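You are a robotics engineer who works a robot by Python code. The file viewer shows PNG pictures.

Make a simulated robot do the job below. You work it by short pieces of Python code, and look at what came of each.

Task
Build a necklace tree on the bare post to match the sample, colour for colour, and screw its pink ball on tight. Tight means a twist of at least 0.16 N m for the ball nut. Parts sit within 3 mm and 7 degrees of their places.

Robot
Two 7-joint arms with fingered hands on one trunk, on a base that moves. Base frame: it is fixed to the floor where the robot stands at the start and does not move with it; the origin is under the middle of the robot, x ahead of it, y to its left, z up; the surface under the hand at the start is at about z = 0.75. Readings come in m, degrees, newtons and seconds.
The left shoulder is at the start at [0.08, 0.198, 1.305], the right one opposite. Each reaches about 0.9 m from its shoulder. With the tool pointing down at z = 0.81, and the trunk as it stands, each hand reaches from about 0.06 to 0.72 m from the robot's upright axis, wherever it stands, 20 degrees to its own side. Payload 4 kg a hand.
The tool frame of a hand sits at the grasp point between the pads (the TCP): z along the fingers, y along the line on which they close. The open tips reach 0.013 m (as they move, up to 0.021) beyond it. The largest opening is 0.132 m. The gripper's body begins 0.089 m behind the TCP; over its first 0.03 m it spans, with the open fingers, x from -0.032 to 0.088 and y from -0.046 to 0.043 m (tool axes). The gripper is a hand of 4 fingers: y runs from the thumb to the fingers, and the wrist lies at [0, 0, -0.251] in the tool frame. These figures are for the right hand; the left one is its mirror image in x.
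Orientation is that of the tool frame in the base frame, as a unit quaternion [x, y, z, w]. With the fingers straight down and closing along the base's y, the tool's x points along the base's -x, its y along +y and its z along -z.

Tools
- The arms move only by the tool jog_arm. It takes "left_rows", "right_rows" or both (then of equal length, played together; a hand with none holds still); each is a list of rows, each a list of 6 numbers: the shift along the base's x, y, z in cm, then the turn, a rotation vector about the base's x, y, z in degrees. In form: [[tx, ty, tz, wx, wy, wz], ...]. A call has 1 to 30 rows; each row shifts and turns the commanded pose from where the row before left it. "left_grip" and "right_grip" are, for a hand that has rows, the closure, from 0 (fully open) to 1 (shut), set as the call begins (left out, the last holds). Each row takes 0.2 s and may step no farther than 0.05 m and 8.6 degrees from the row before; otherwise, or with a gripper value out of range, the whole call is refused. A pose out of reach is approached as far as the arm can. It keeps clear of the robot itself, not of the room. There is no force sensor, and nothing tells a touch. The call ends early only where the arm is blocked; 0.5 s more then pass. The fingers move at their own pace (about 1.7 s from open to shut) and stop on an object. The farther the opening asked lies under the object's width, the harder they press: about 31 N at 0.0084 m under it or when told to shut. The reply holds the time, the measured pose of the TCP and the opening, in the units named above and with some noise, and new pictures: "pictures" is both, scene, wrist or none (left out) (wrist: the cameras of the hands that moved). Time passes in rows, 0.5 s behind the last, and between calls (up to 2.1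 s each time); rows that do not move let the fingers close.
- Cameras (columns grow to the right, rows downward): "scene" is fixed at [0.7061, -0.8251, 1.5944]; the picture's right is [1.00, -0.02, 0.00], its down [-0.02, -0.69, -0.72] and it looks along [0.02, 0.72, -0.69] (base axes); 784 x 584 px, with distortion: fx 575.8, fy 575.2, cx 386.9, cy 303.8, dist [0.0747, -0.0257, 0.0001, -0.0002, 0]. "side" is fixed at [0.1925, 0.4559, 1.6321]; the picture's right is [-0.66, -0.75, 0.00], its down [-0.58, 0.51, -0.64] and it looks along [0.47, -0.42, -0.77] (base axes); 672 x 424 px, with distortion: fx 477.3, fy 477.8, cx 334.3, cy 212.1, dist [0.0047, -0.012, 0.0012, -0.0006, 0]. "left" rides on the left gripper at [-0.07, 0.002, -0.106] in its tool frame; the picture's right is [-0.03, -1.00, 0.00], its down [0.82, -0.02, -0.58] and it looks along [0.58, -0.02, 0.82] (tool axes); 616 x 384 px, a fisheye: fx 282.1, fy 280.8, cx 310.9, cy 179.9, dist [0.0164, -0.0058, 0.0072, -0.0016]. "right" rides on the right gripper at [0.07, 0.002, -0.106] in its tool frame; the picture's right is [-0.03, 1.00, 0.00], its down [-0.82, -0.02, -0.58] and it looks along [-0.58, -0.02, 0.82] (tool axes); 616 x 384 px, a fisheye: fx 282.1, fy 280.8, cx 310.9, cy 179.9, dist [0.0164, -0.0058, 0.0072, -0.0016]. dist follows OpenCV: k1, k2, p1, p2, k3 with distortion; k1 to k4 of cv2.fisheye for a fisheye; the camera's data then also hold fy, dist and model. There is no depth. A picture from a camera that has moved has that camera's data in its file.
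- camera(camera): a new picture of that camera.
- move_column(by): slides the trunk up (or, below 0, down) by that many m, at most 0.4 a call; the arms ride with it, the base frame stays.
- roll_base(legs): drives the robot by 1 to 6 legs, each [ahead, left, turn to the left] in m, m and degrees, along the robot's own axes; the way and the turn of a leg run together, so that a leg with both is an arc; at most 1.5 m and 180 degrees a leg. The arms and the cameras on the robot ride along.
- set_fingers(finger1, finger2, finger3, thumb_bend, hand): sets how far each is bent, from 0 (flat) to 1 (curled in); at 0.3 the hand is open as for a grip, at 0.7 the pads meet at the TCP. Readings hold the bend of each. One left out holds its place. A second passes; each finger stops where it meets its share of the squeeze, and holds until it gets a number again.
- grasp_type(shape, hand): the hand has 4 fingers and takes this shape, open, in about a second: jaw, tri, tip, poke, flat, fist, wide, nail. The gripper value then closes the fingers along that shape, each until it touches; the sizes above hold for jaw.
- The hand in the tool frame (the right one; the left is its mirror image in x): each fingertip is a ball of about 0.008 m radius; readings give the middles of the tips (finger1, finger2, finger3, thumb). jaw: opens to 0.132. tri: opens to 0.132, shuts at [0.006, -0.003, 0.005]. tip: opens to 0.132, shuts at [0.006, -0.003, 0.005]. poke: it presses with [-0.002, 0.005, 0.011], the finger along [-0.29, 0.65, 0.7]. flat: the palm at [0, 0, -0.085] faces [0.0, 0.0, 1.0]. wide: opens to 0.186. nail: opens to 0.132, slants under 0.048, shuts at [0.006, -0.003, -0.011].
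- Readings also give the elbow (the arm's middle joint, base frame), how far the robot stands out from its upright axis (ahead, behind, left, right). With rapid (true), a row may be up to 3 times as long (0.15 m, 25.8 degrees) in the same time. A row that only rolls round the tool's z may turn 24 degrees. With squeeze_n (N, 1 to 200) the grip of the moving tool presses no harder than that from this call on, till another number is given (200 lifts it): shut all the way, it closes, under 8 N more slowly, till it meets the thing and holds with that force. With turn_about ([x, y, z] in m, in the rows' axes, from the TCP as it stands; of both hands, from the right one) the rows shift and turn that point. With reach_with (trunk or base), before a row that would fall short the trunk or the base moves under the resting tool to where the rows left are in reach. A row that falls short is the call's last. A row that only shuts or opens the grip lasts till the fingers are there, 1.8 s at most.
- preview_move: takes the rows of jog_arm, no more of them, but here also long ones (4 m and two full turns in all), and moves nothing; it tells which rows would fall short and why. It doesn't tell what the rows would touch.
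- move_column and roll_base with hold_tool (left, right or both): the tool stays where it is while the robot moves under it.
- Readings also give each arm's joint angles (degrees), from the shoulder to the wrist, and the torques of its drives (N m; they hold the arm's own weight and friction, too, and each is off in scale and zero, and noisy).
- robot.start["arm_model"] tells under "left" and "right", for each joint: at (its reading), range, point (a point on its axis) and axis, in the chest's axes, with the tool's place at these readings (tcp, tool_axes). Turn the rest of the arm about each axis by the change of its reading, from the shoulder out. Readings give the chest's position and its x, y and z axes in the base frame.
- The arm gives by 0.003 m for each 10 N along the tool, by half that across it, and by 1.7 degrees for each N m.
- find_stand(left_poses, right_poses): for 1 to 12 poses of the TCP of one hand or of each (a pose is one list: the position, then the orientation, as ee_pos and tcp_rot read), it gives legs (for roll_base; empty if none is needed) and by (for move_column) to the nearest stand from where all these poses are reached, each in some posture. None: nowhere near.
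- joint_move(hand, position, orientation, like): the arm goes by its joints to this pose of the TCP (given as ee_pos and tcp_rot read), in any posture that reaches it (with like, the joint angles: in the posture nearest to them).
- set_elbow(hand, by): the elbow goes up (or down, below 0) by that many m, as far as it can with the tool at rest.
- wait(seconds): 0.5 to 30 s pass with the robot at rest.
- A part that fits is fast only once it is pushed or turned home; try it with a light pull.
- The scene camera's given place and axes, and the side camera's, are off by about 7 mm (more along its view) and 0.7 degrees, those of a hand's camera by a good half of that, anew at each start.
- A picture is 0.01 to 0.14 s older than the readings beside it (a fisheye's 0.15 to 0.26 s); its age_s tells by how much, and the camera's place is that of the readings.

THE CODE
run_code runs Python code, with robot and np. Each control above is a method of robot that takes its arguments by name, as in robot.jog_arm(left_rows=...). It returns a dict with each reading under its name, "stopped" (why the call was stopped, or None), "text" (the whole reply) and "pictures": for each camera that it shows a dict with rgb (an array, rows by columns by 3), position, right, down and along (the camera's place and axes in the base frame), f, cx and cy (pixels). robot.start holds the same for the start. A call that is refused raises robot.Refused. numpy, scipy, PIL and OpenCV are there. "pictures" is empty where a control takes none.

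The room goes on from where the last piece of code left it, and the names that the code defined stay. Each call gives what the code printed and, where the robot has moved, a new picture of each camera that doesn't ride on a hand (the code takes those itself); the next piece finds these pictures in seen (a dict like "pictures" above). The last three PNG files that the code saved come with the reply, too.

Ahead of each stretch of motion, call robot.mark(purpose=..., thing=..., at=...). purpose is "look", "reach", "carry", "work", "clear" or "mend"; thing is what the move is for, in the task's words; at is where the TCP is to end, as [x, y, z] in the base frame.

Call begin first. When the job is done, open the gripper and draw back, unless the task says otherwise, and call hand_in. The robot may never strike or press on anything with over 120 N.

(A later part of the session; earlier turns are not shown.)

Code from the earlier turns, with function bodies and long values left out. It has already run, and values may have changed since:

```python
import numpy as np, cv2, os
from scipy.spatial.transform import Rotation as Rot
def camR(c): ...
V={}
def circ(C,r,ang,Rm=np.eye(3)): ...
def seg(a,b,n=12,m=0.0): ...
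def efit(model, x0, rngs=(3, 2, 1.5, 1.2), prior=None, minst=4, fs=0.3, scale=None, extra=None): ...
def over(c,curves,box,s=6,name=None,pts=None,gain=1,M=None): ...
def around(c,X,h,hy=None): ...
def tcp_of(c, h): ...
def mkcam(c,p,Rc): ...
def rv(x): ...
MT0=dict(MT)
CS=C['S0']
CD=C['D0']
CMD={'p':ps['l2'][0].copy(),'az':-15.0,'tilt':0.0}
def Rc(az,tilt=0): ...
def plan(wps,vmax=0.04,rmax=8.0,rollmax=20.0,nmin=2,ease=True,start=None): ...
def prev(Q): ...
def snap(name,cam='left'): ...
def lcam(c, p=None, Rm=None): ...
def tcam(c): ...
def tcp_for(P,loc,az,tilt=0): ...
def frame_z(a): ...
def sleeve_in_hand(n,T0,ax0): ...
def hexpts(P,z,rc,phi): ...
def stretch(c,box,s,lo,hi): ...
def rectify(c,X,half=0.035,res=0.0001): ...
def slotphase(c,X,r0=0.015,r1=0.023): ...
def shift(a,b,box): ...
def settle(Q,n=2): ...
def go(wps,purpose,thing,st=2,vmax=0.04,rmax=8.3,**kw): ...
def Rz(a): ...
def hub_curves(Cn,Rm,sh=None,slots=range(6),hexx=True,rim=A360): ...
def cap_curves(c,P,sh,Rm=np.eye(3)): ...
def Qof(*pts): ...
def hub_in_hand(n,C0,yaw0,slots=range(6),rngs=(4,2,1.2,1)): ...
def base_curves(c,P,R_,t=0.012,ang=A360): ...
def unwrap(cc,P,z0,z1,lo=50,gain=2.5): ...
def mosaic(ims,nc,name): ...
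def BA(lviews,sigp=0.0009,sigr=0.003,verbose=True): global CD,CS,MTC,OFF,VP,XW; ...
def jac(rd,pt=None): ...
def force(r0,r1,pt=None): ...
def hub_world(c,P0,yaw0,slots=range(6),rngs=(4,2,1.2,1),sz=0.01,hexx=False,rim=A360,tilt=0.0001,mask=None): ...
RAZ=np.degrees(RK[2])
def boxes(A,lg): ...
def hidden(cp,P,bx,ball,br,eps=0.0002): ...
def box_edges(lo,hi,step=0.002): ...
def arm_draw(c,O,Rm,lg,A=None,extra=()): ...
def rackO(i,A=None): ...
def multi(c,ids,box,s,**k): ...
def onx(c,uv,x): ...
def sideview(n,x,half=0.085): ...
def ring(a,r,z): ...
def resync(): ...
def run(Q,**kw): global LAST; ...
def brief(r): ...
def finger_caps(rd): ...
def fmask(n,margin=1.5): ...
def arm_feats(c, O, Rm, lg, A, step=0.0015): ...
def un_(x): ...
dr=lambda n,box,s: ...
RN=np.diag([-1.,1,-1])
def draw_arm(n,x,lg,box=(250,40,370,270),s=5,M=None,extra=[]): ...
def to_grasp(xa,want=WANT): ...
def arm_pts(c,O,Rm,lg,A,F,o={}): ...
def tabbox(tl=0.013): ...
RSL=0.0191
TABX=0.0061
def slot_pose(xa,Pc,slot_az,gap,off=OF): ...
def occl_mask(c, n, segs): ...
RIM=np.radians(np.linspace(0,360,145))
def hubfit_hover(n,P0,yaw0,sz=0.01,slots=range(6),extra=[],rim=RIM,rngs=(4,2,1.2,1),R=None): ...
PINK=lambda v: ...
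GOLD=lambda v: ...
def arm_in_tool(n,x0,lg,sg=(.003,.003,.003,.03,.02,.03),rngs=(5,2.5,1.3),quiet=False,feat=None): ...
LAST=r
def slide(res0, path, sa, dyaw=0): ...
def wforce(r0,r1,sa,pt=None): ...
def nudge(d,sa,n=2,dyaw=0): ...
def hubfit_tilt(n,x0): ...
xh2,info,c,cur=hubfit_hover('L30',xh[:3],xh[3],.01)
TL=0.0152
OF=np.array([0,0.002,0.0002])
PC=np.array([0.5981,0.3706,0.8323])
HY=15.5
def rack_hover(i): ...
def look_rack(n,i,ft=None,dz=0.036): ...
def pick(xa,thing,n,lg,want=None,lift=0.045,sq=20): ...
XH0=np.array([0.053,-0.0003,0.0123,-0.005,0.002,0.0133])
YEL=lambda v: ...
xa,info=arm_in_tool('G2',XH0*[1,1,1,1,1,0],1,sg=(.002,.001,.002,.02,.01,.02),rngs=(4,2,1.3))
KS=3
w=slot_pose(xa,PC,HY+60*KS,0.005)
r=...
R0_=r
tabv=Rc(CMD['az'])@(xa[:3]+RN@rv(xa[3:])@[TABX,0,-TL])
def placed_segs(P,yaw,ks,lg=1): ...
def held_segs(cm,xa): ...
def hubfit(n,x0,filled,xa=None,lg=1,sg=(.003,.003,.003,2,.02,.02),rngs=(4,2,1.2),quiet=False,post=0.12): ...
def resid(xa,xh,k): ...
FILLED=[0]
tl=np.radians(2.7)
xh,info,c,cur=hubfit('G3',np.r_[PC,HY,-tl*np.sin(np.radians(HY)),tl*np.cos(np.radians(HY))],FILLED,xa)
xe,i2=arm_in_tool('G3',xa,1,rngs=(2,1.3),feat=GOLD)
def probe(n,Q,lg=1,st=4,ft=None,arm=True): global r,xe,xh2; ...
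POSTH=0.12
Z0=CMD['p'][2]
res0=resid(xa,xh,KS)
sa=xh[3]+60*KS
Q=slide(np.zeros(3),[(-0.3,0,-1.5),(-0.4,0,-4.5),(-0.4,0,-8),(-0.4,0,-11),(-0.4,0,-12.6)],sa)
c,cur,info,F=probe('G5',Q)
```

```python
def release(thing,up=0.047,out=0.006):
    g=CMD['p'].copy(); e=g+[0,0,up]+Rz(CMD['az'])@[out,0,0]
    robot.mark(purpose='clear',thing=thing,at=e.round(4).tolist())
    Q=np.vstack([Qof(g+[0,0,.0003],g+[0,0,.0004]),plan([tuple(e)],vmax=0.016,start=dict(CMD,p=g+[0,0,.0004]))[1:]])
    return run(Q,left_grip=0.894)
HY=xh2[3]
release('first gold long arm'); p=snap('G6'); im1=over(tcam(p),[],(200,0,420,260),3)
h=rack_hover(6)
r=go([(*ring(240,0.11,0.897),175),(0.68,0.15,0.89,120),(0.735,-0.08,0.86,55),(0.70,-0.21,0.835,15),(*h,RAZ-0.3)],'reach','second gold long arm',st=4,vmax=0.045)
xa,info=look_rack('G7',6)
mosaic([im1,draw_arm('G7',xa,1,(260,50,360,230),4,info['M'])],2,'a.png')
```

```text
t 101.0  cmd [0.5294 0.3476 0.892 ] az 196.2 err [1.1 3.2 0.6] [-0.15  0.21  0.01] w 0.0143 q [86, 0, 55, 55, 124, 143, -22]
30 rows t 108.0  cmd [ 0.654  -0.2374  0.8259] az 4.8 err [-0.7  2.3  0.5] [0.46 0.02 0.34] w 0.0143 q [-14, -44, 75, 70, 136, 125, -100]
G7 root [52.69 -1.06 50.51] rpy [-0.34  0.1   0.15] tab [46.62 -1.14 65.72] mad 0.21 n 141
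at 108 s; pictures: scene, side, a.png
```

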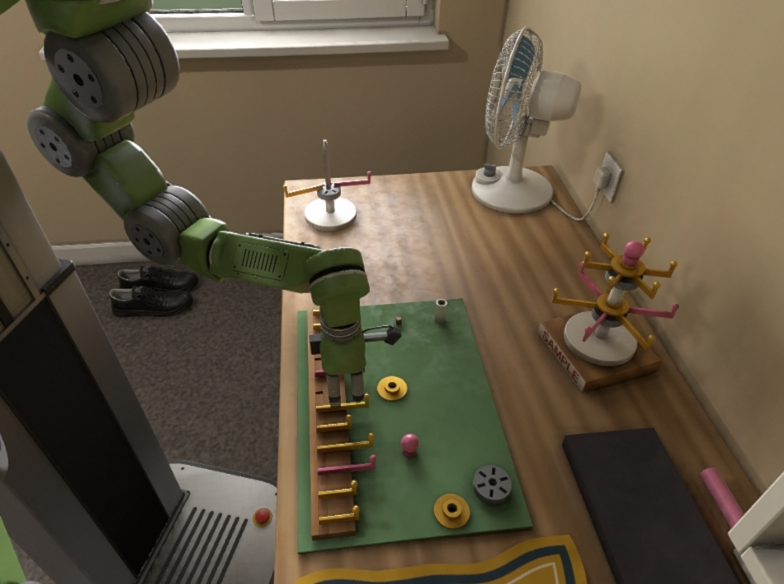

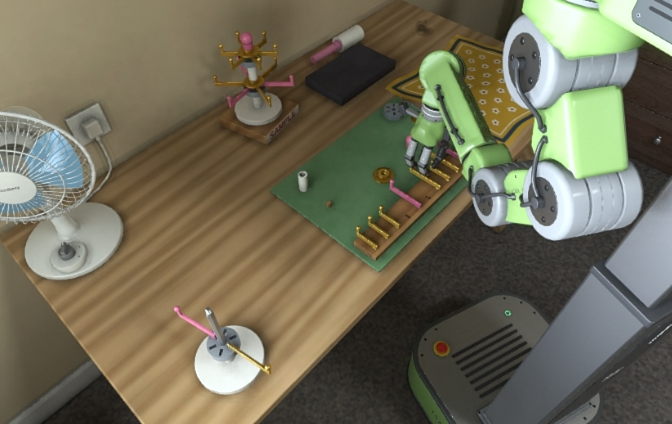

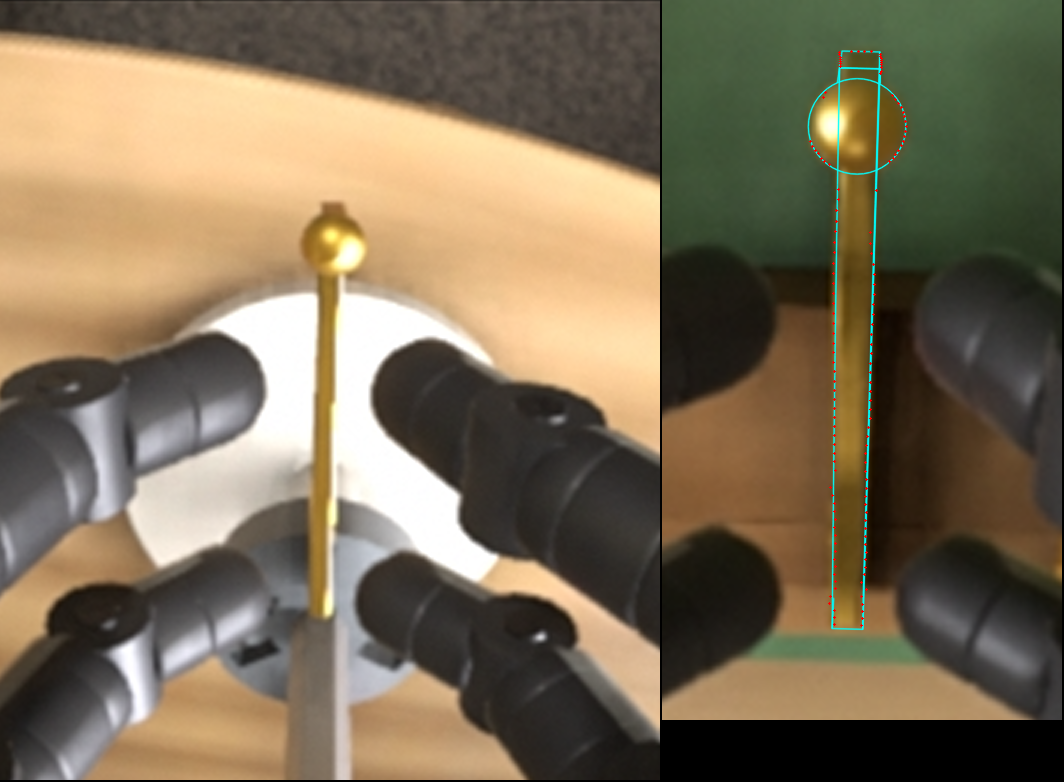

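```python
def tabof(x): return x[:3]+RN@rv(x[3:])@[TABX,0,-TL]
def inhand(n,lg=1,ft=None):
    x,info=arm_in_tool(n,[0.053,0,0.012,0,0,0],lg,sg=(.002,.001,.002,.02,.01,.02),rngs=(5,2,1.3),feat=ft); return x,draw_arm(n,x,lg,(275,65,335,265),4,info['M'])
def hover_look(n,lg=1,tilt0=(0,0),sg=(.003,.003,.001,2,.02,.02)):
    global xh,R0_,Z0,tabv,res0,sa
    R0_=LAST; Z0=CMD['p'][2]; tabv=Rc(CMD['az'])@tabof(xa); snap(n)
    xh,info,c,cur=hubfit(n,np.r_[PC,HY,tilt0],FILLED,xa,lg,sg=sg,post=POSTH); res0=resid(xa,xh,KS); sa=xh[3]+60*KS; print('res',res0)
    return over(c,cur,(250,195,365,285),8,M=info['M'])
FILLED=[0,3]; KS=1; PC=np.array([0.5984,0.3702,0.8323])
xa[1]+=0.0003; xa[5]=0
pick(xa,'second gold long arm','G8',1); xa,im1=inhand('G8')
w=slot_pose(xa,PC,HY+60*KS,0.005)
r=go([(0.69,-0.23,0.856,9),(0.745,-0.08,0.88,22),(0.745,0.20,0.905,45),(*ring(5,0.125,0.912),62),(*ring(55,0.092,0.905),73),(*ring(74,0.071,0.885),w[3]),w],'carry','second gold long arm',st=4,vmax=0.045)
im2=hover_look('G9'); mosaic([im1,im2,draw_arm('G9',xa,1,(275,65,335,265),4)],3,'a.png')
```

```text
8 rows t 109.8  cmd [ 0.6544 -0.2383  0.789 ] az 4.8 err [-0.8  1.7 -0.3] [0.46 0.02 0.34] w 0.0143 q [-15, -40, 68, 68, 140, 118, -95]
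t 111.1  cmd [ 0.6544 -0.2383  0.789 ] az 4.8 err [-0.8  1.7 -0.4] [0.46 0.02 0.34] w 0.0023 q [-15, -40, 68, 68, 140, 118, -95]
8 rows t 112.9  cmd [ 0.6544 -0.2383  0.834 ] az 4.8 err [-1.3  2.1  1.2] [0.46 0.02 0.34] w 0.0023 q [-15, -44, 76, 70, 134, 127, -101]
[[-0.0173, 0.0054, 0.0043], [0.0178, 0.0076, 0.0055], [0.0181, -0.0069, 0.004], [-0.0174, -0.0085, 0.0044]]
G8 root [52.31  1.08 11.78] rpy [-0.52  0.53 -1.77] tab [46.35  0.75 27.04] mad 0.16 n 113
25 rows t 118.7  cmd [0.614  0.4326 0.8642] az 77.6 err [-0.9  1.  -0.6] [ 0.27  0.22 -0.12] w 0.0026 q [81, 32, 36, 25, 142, 114, -116]
hub [598.26 368.68 832.54] yaw 15.75 tilt [-0.24 -0.05] mad 0.10 n 32 sd [0.15 0.51 0.49 0.38 0.29 0.36]
res [2.29 0.2  4.85 0.11]
at 119 s; pictures: scene, side, a.png
```

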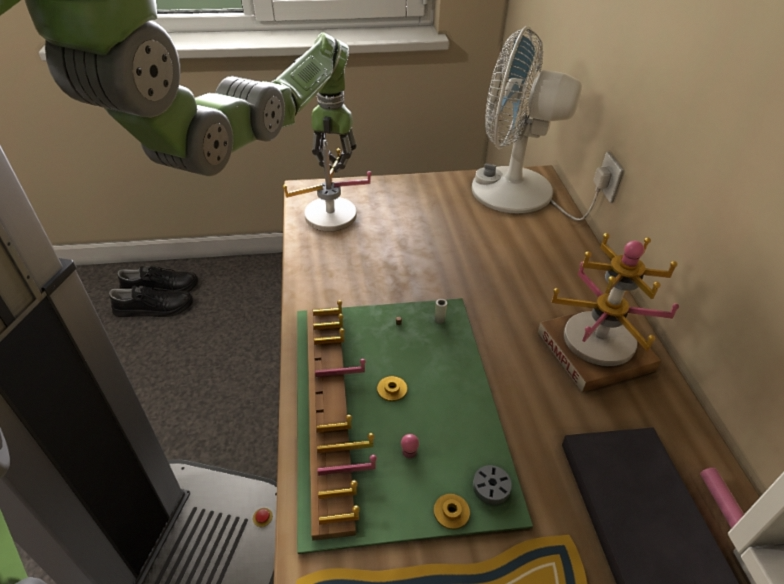

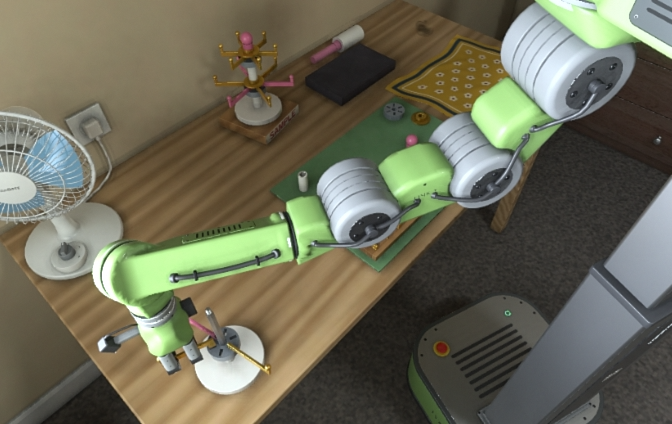

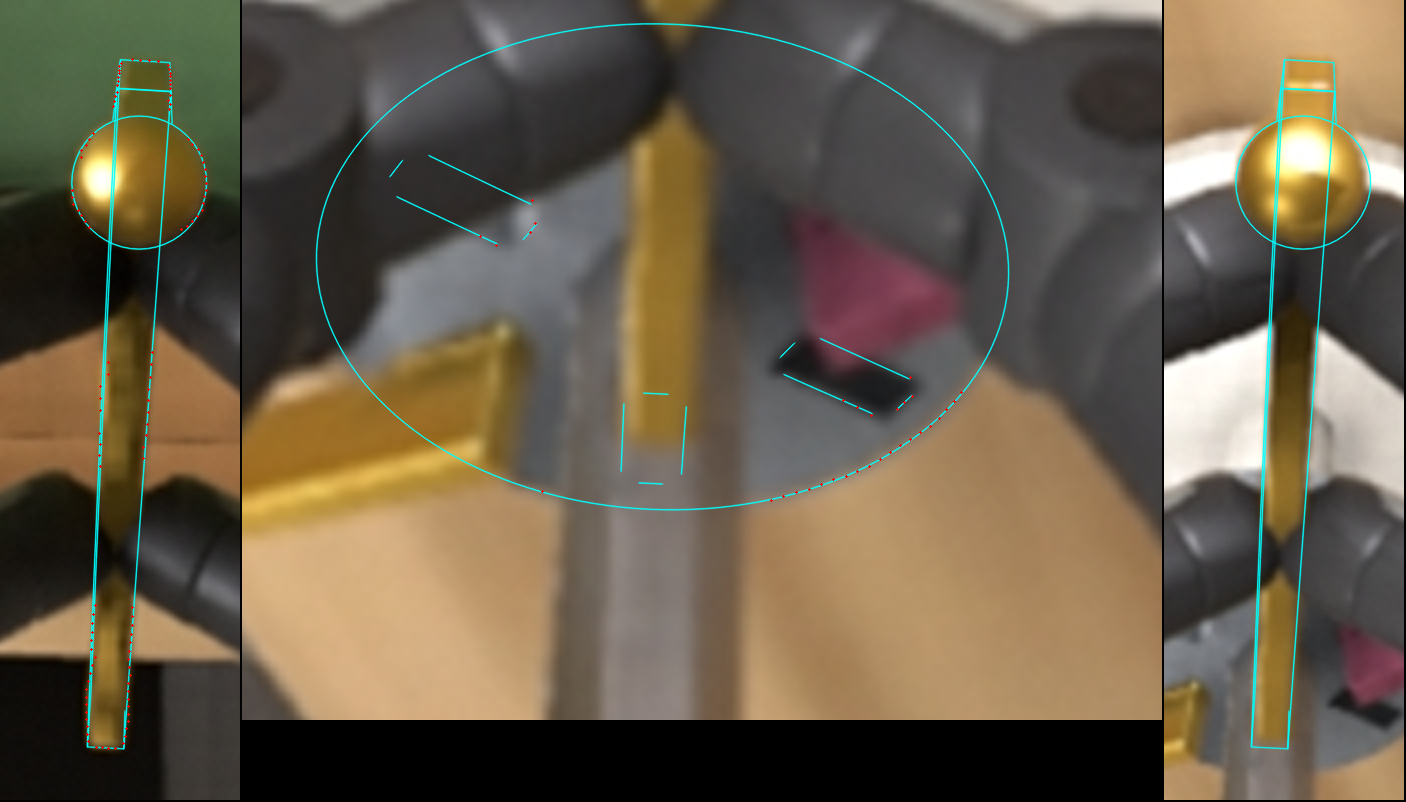

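```python
PYAW=15.5
def post_curves(c,P,z0,z1):
    d=c['position'][:2]-P[:2]; a=np.degrees(np.arctan2(d[1],d[0])); cs_=hexpts(P,0,0.00693,PYAW)[:6]; v=np.array([-np.sin(np.radians(a)),np.cos(np.radians(a))])
    lat=(cs_[:,:2]-P[:2])@v/np.linalg.norm(cs_[:,:2]-c['position'][:2],axis=1)
    return [seg(np.r_[cs_[i,:2],z0],np.r_[cs_[i,:2],z1],16) for i in(lat.argmax(),lat.argmin())]
def post_side(n,xh,z0=0.03,z1=0.07):
    cm=V[n]['cmd']; c=lcam(V[n],cm['p']+OF,Rc(cm['az'])); Z=Rz(cm['az'])
    x,info=efit(lambda x:[(c,k,{}) for k in post_curves(c,xh[:3]+Z@[x[0],x[1],0],xh[2]+z0,xh[2]+z1)],[0,0],rngs=(2,1.2),prior=(np.zeros(2),np.array([.002,.002])),scale=[1e-3]*2,minst=2)
    print('post minus hub (radial, side) mm',(x*1e3).round(2),'n',info['n']); return x
post_side('G9',xh); 
for n in('G3','G5'):
    KS=3; FILLED=[0]; x_,_,_,_=hubfit(n,np.r_[PC,HY,0,0.02],FILLED,None,quiet=True); post_side(n,x_)
KS=1; FILLED=[0,3]
xe,_=arm_in_tool('G9',xa,1,rngs=(2,1.3),sg=(.0005,.001,.001,.02,.005,.02))
xa[2]+=0.0003; res0=resid(xa,xh,KS); print(res0)
Q=slide(res0,[(1.0,0.1,3.2),(0.3,0,1.8),(0.2,0,0.5),(0.2,0,-1.5),(0.2,0,-3.5)],sa)
robot.mark(purpose='carry',thing='second gold long arm',at=Q[-1,:3].tolist())
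c,cur,info,F=probe('G10',Q,arm=False); post_side('G10',xh2)
```

```text
post minus hub (radial, side) mm [-1.72  0.23] n 31
post minus hub (radial, side) mm [ 0.66 -0.17] n 32
post minus hub (radial, side) mm [-0.29 -0.23] n 32
G9 root [53.32  0.83 13.61] rpy [-1.58  1.06 -1.85] tab [47.51  0.22 28.91] mad 0.19 n 113
[2.29 0.2  4.55 0.11]
t 120.6  cmd [0.6137 0.4305 0.8561] az 77.6 err [0.3 2.9 1.6] [ 0.27  0.22 -0.29] w 0.0024 q [81, 32, 36, 25, 143, 113, -116]
force [0.6 0.2 3.1] dz read 2.1
hub [598.61 372.27 831.76] yaw 16.03 tilt [ 0.04 -0.64] mad 0.09 n 31 sd [0.19 0.76 0.73 0.51 0.31 0.54]
res [-3.37 -0.62 -2.85 -0.17]
post minus hub (radial, side) mm [-3.15 -0.21] n 32
at 121 s; pictures: scene, side
```

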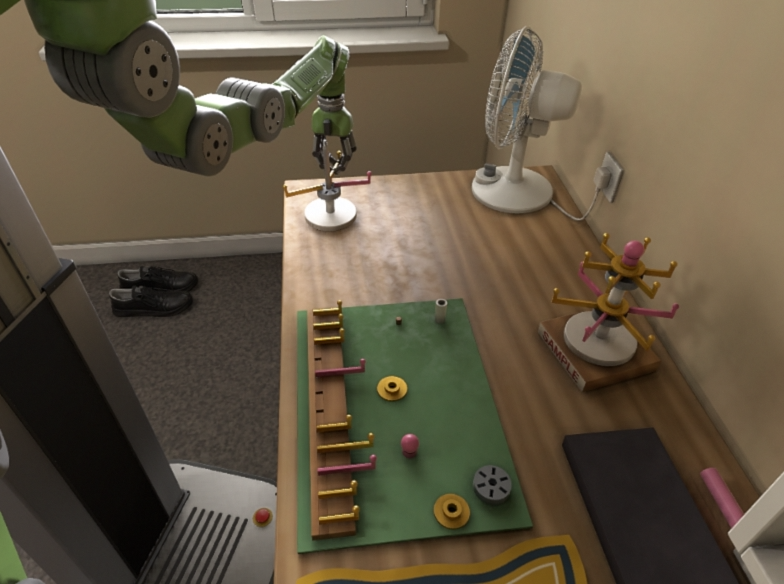

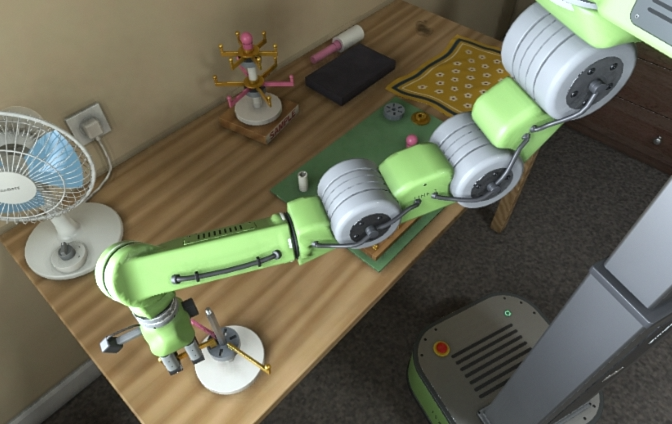

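```python
xe,_=arm_in_tool('G10',xa,1,rngs=(3,1.3))
c9=lcam(V['G9'],V['G9']['cmd']['p']+OF,Rc(V['G9']['cmd']['az']))
f=lambda x:hub_curves(x[:3],rv([x[4],x[5],0])@Rz(x[3]))
mosaic([over(c,cur,(250,195,365,285),8,M=info['M'],gain=1.3),over(c,[],(250,195,365,285),8,gain=1.3),over(c9,f(xh),(250,195,365,285),8,gain=1.3),over(c9,[],(250,195,365,285),8,gain=1.3)],2,'a.png')
```

```text
G10 root [54.17  1.02 12.26] rpy [-0.96  3.25 -1.9 ] tab [48.95  0.57 27.78] mad 0.22 n 110
at 121 s; pictures: a.png
```

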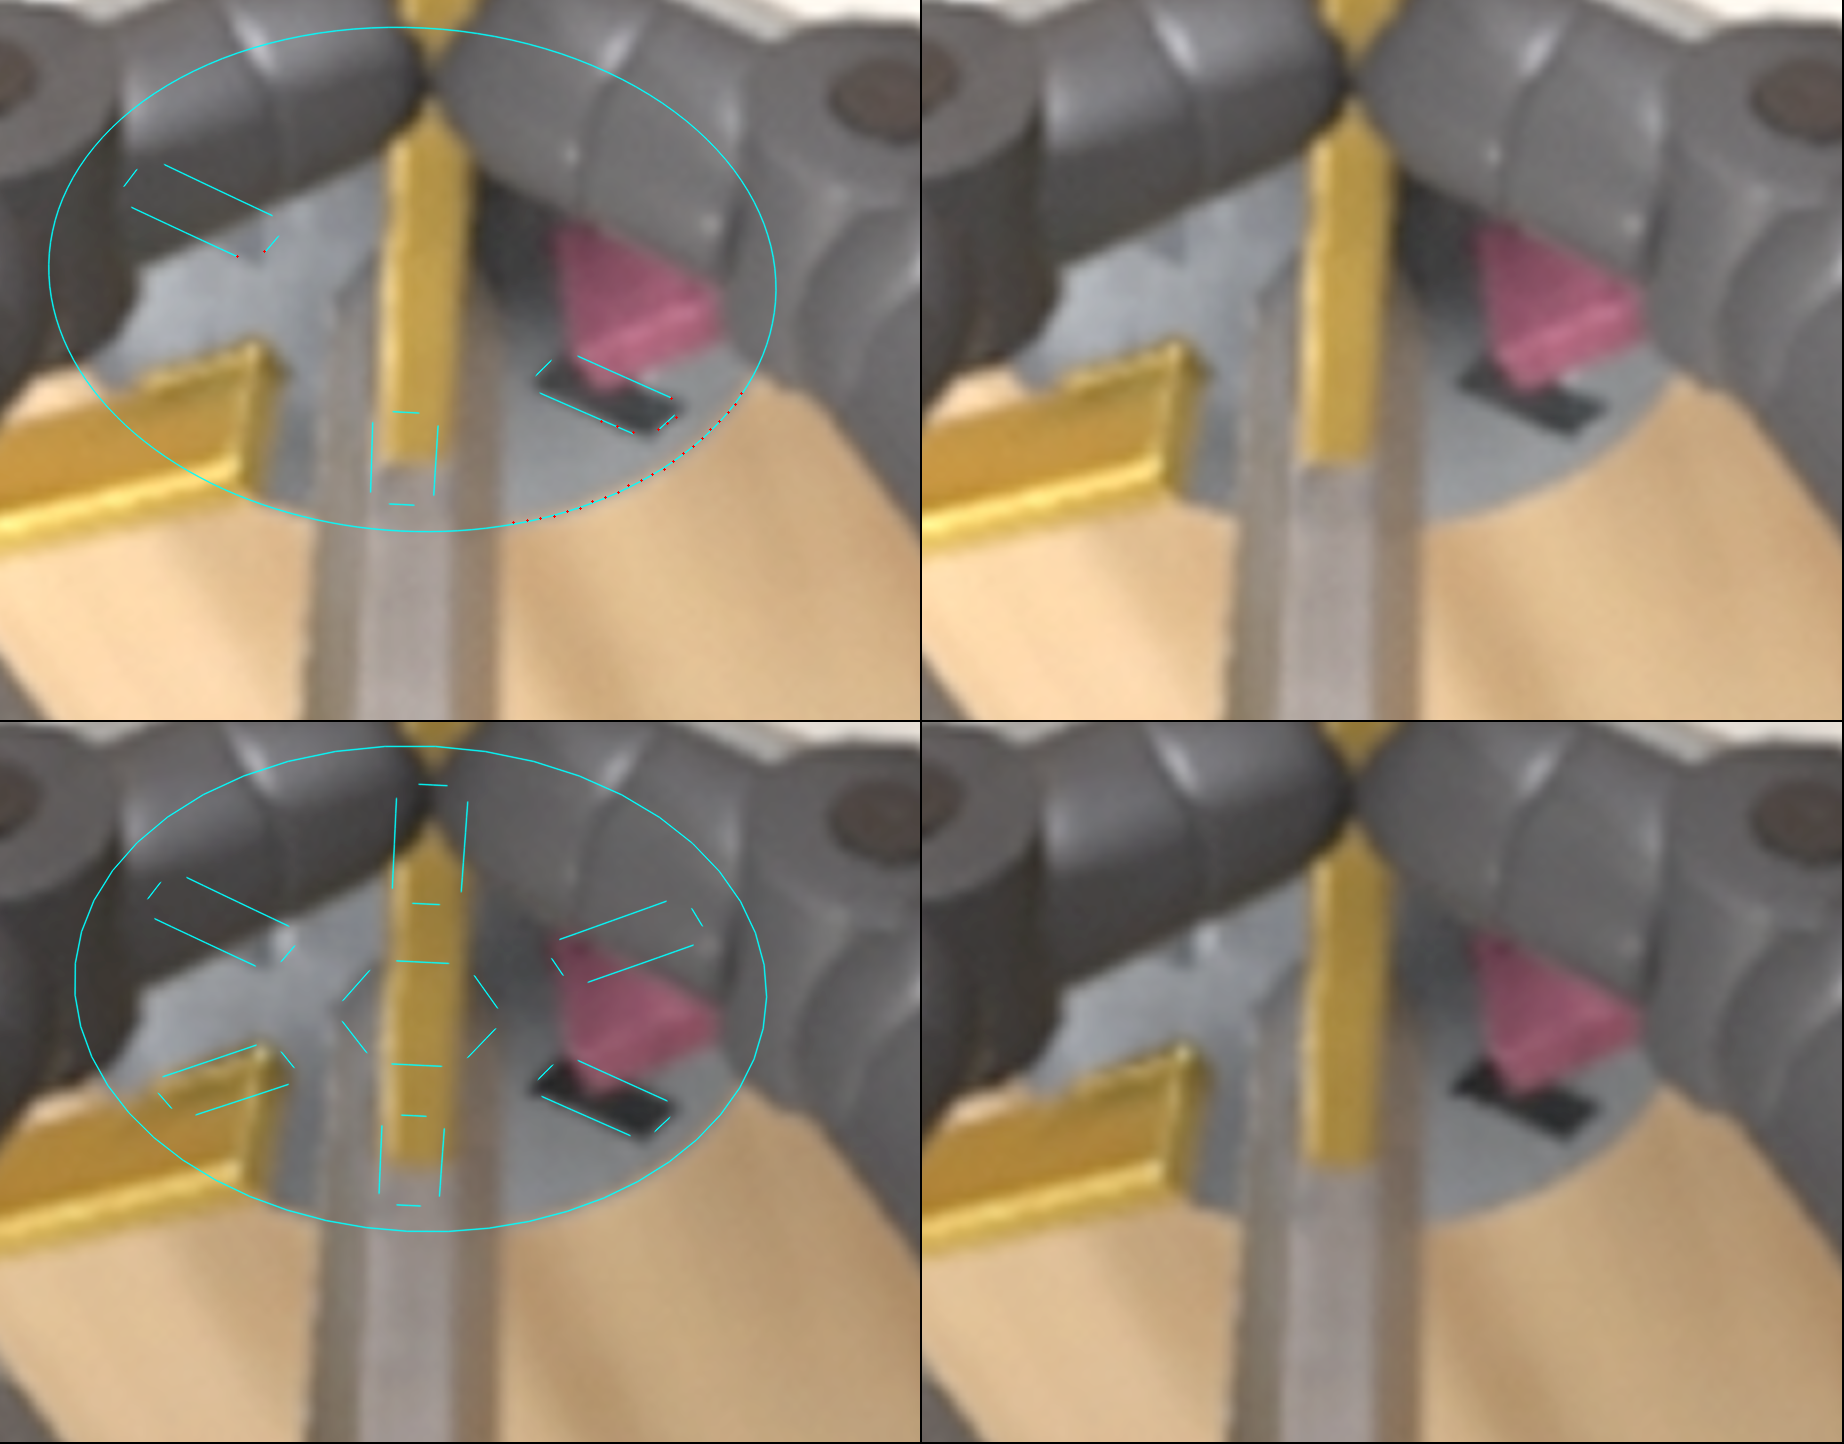

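```python
Q=slide(np.zeros(3),[(0.3,0.05,2.0),(0.9,0.1,2.6),(1.4,0.1,2.4),(1.6,0.1,1.4),(1.6,0.1,0)],sa)
robot.mark(purpose='mend',thing='second gold long arm',at=Q[-1,:3].tolist())
c,cur,info,F=probe('G11',Q); post_side('G11',xh2)
over(c,cur,(250,195,365,285),7,'a.png',M=info['M'],gain=1.3)
```

```text
t 122.5  cmd [0.614  0.4321 0.8561] az 77.6 err [-1.2  0.1  1.9] [ 0.27  0.22 -0.12] w 0.0024 q [81, 32, 35, 25, 143, 113, -116]
force [ 0.4 -0.1  3.4] dz read 2.4
G11 root [54.24  0.85 12.4 ] rpy [-1.22  3.21 -1.86] tab [49.01  0.34 27.91] mad 0.16 n 110
hub [599.04 371.17 830.37] yaw 15.95 tilt [-0.2  -0.31] mad 0.06 n 35 sd [0.16 0.6  0.58 0.39 0.28 0.36]
res [-0.8   0.18 -1.36 -0.09]
post minus hub (radial, side) mm [-2.16  0.16] n 32
at 123 s; pictures: scene, side, a.png
```

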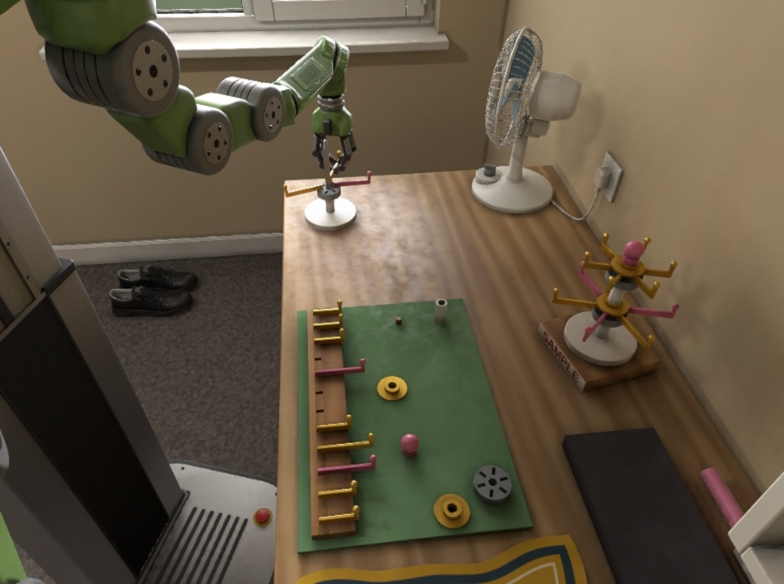

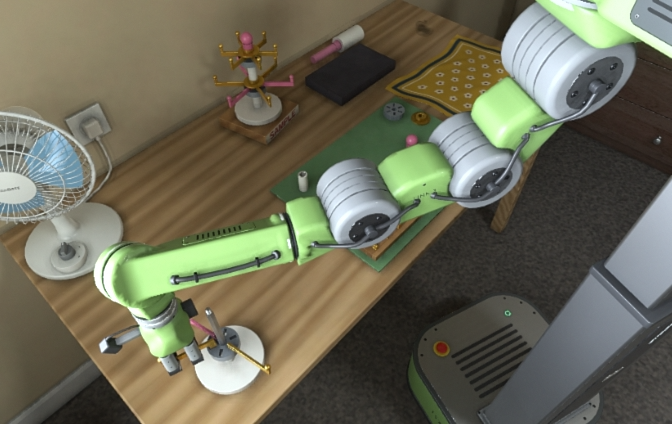

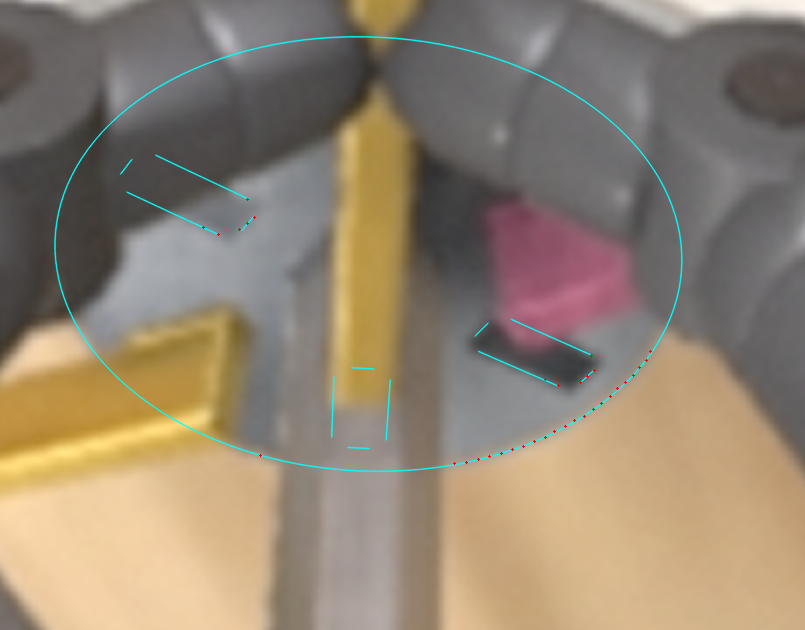

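```python
Q=slide(np.zeros(3),[(0.2,0,2.5),(0.7,0,5.0),(1.5,0,6.0)],sa)
robot.mark(purpose='mend',thing='second gold long arm',at=Q[-1,:3].tolist())
c,cur,info,F=probe('G12',Q); post_side('G12',xh2); print('res with new in-hand',resid(xe,xh2,KS))
s_=snap('S12','scene'); d_=snap('D12','side'); cS=mkcam(s_,CS['position'],camR(CS)); cD=mkcam(d_,CD['position'],camR(CD))
mosaic([over(c,cur,(250,195,365,285),6,M=info['M'],gain=1.3),over(cD,[],around(cD,PC+[0.005,0.015,0.005],24,20),13,gain=1.2)],2,'a.png')
```

```text
t 124.0  cmd [0.6143 0.4335 0.8621] az 77.6 err [-0.8  2.7  0.4] [ 0.43  0.2  -0.29] w 0.0036 q [81, 32, 36, 25, 142, 114, -116]
force [0.1 0.1 0.5] dz read 1.0
G12 root [54.18  0.82 14.4 ] rpy [-1.96  1.48 -1.83] tab [48.49  0.11 29.74] mad 0.20 n 113
hub [599.16 370.96 831.83] yaw 16.07 tilt [ 0.13 -0.84] mad 0.06 n 31 sd [0.19 0.68 0.67 0.47 0.34 0.41]
res [ 0.87  0.31  3.03 -0.21]
post minus hub (radial, side) mm [-3.36  0.1 ] n 32
res with new in-hand [-1.25 -0.39  0.62 -0.27]
at 124 s; pictures: scene, side, a.png
```

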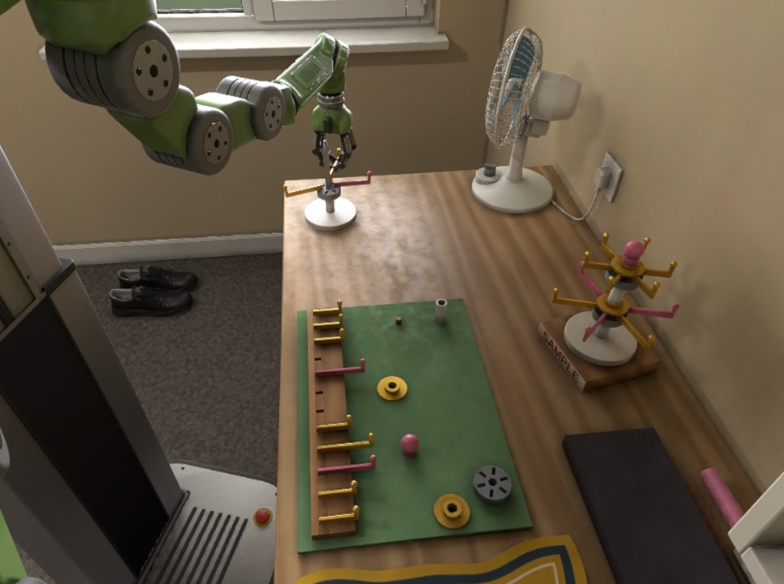

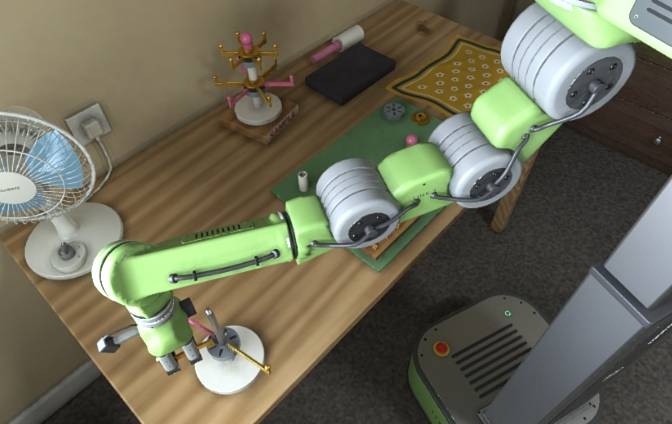

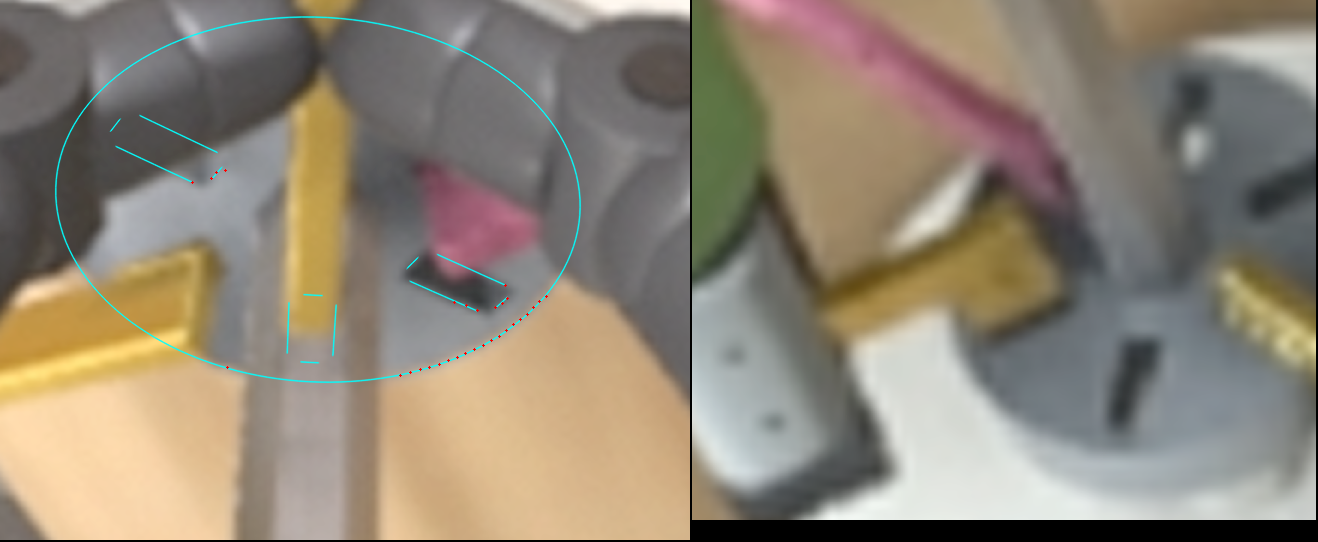

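```python
for n in('G9','G10','G11','G12'):
    cm=V[n]['cmd']; c=lcam(V[n],cm['p']+OF,Rc(cm['az'])); mk=fmask(n,3)
    x,info=efit(lambda x:[(c,circ(x[:3],0.0641,np.radians(np.linspace(0,360,181))),{'mask':lambda uv:mk(uv)*(np.abs(uv[:,0]-305)>20)*(uv[:,1]<200)})],[.598,.3705,.7662],rngs=(4,2,1.2),prior=(np.array([.598,.3705,.7662]),np.array([.005,.005,1e-5])),scale=[1e-3]*3)
    pc,Rr=tcp_of(V[n],'left'); R1=camR(V[n]).T@MT0['left'][1]
    print(n,'foot',(x*1e3).round(2),info['n'],round(info['mad'],2),'cam-derived err',((V[n]['position']-R1@MT0['left'][0]-cm['p'])*1e3).round(1),np.degrees(Rot.from_matrix(R1@Rc(cm['az']).T).as_rotvec()).round(2),V[n]['read']['left_joint angles'],V[n]['read']['chest position'],V[n]['read']['chest axes'][2])
    print('   far',shift(V['G9'],V[n],(262,300,350,370)),shift(V['G9'],V[n],(120,5,260,90)),shift(V['G9'],V[n],(520,200,610,300)),shift(V['G9'],V[n],(10,180,80,300)))
mosaic([cv2.resize(V[n]['rgb'],None,fx=1.5,fy=1.5) for n in('G9','G12')],1,'a.png')
```

```text
G9 foot [598.27 370.92 766.2 ] 20 0.09 cam-derived err [-1.   1.7 -2.2] [ 0.27  0.28 -0.06] [81.2, 32.0, 36.4, 24.9, 142.2, 113.9, -116.3] [0.2585, -0.2547, 1.3041] [0.002, -0.0001, 1.0]
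   far (array([ 0., -0.], dtype=float32), 1.0) (array([0., 0.], dtype=float32), 1.0) (array([-0.,  0.], dtype=float32), 1.0) (array([-0.,  0.], dtype=float32), 1.0)
G10 foot [597.33 370.56 766.2 ] 2 0.0 cam-derived err [0.6 2.2 1.5] [ 0.32  0.28 -0.12] [81.0, 32.0, 35.7, 25.0, 142.6, 113.1, -115.9] [0.2581, -0.2552, 1.3041] [0.0018, -0.0005, 1.0]
   far (array([-0.25,  0.99], dtype=float32), 0.991) (array([-4.17, -2.85], dtype=float32), 0.985) (array([2.18, 0.41], dtype=float32), 0.978) (array([-0.19, -0.18], dtype=float32), 0.989)
G11 foot [597.58 370.72 766.2 ] 1 0.0 cam-derived err [-0.1  0.9  2.3] [ 0.12  0.24 -0.1 ] [81.1, 32.5, 35.2, 24.8, 142.8, 113.0, -115.8] [0.2582, -0.2552, 1.3041] [0.0018, -0.0005, 1.0]
   far (array([0.28, 1.45], dtype=float32), 0.98) (array([-3.81, -1.87], dtype=float32), 0.994) (array([1.89, 0.66], dtype=float32), 0.99) (array([-0.28, -0.33], dtype=float32), 0.964)
G12 foot [599.08 373.11 766.2 ] 12 0.14 cam-derived err [-1.4  1.7  1.4] [ 0.36  0.15 -0.11] [81.1, 32.5, 35.8, 24.8, 142.4, 113.6, -116.1] [0.2584, -0.2547, 1.3041] [0.002, -0.0001, 1.0]
   far (array([0.83, 0.5 ], dtype=float32), 0.985) (array([ 0.23, -0.21], dtype=float32), 0.982) (array([0.19, 0.19], dtype=float32), 0.971) (array([-0.07, -0.04], dtype=float32), 0.998)
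at 124 s; pictures: a.png
```

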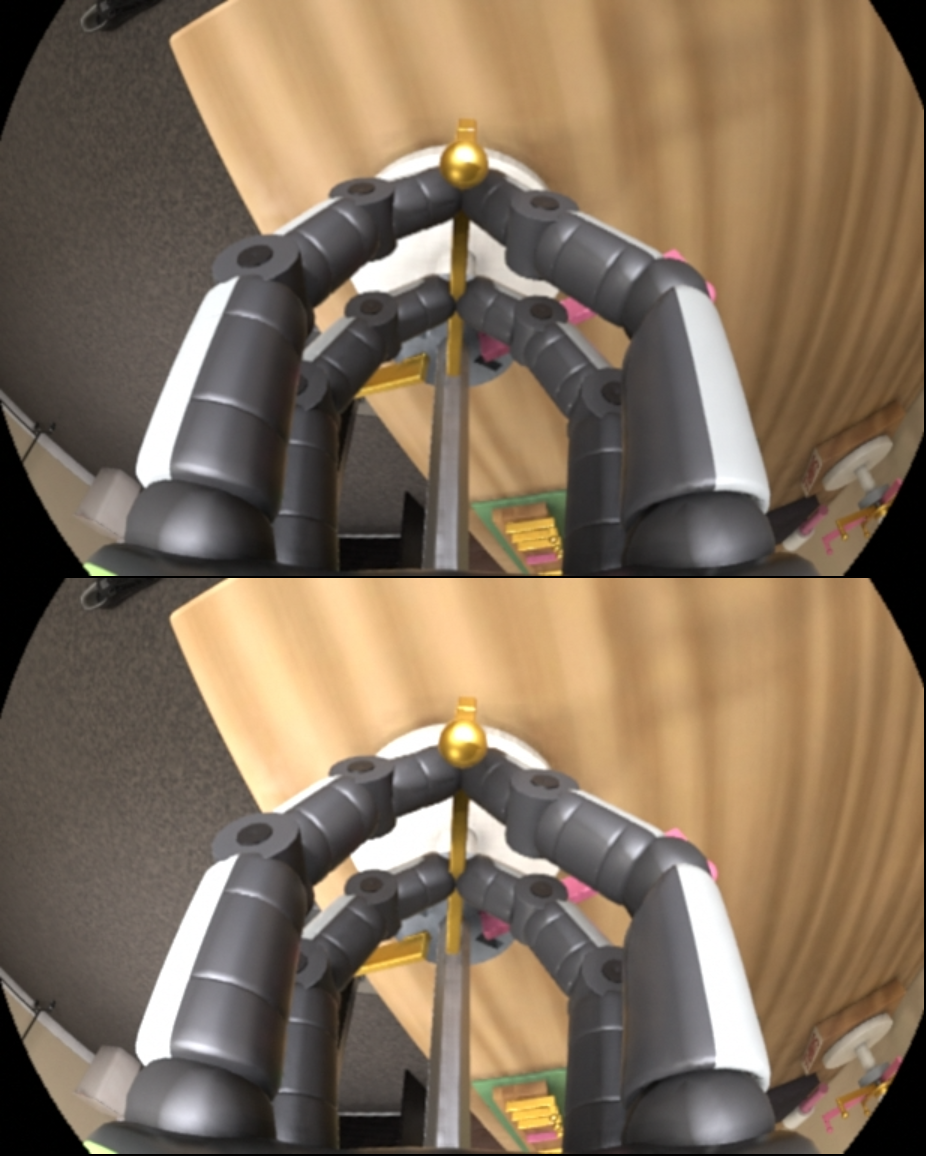

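```python
Q=slide(np.zeros(3),[(-0.5,0,-0.5),(-0.7,0,-1.5),(-0.7,0,-3.0),(-0.7,0,-4.8)],sa)
robot.mark(purpose='carry',thing='second gold long arm',at=Q[-1,:3].tolist())
c,cur,info,F=probe('G13',Q); post_side('G13',xh2)
```

```text
t 125.7  cmd [0.6142 0.4329 0.8573] az 77.6 err [-2.3  1.3 -0.2] [ 0.43  0.2  -0.29] w 0.0036 q [81, 32, 35, 25, 143, 113, -116]
force [-0.2  0.2  0.5] dz read 0.3
G13 root [53.93  0.72 14.16] rpy [-2.01  1.21 -1.76] tab [48.16  0.01 29.47] mad 0.18 n 112
hub [598.98 370.07 831.58] yaw 15.80 tilt [-0.17 -0.51] mad 0.07 n 36 sd [0.17 0.66 0.64 0.43 0.27 0.5 ]
res [ 1.08  0.45 -1.4   0.06]
post minus hub (radial, side) mm [-2.55  0.17] n 32
at 126 s; pictures: scene, side
```

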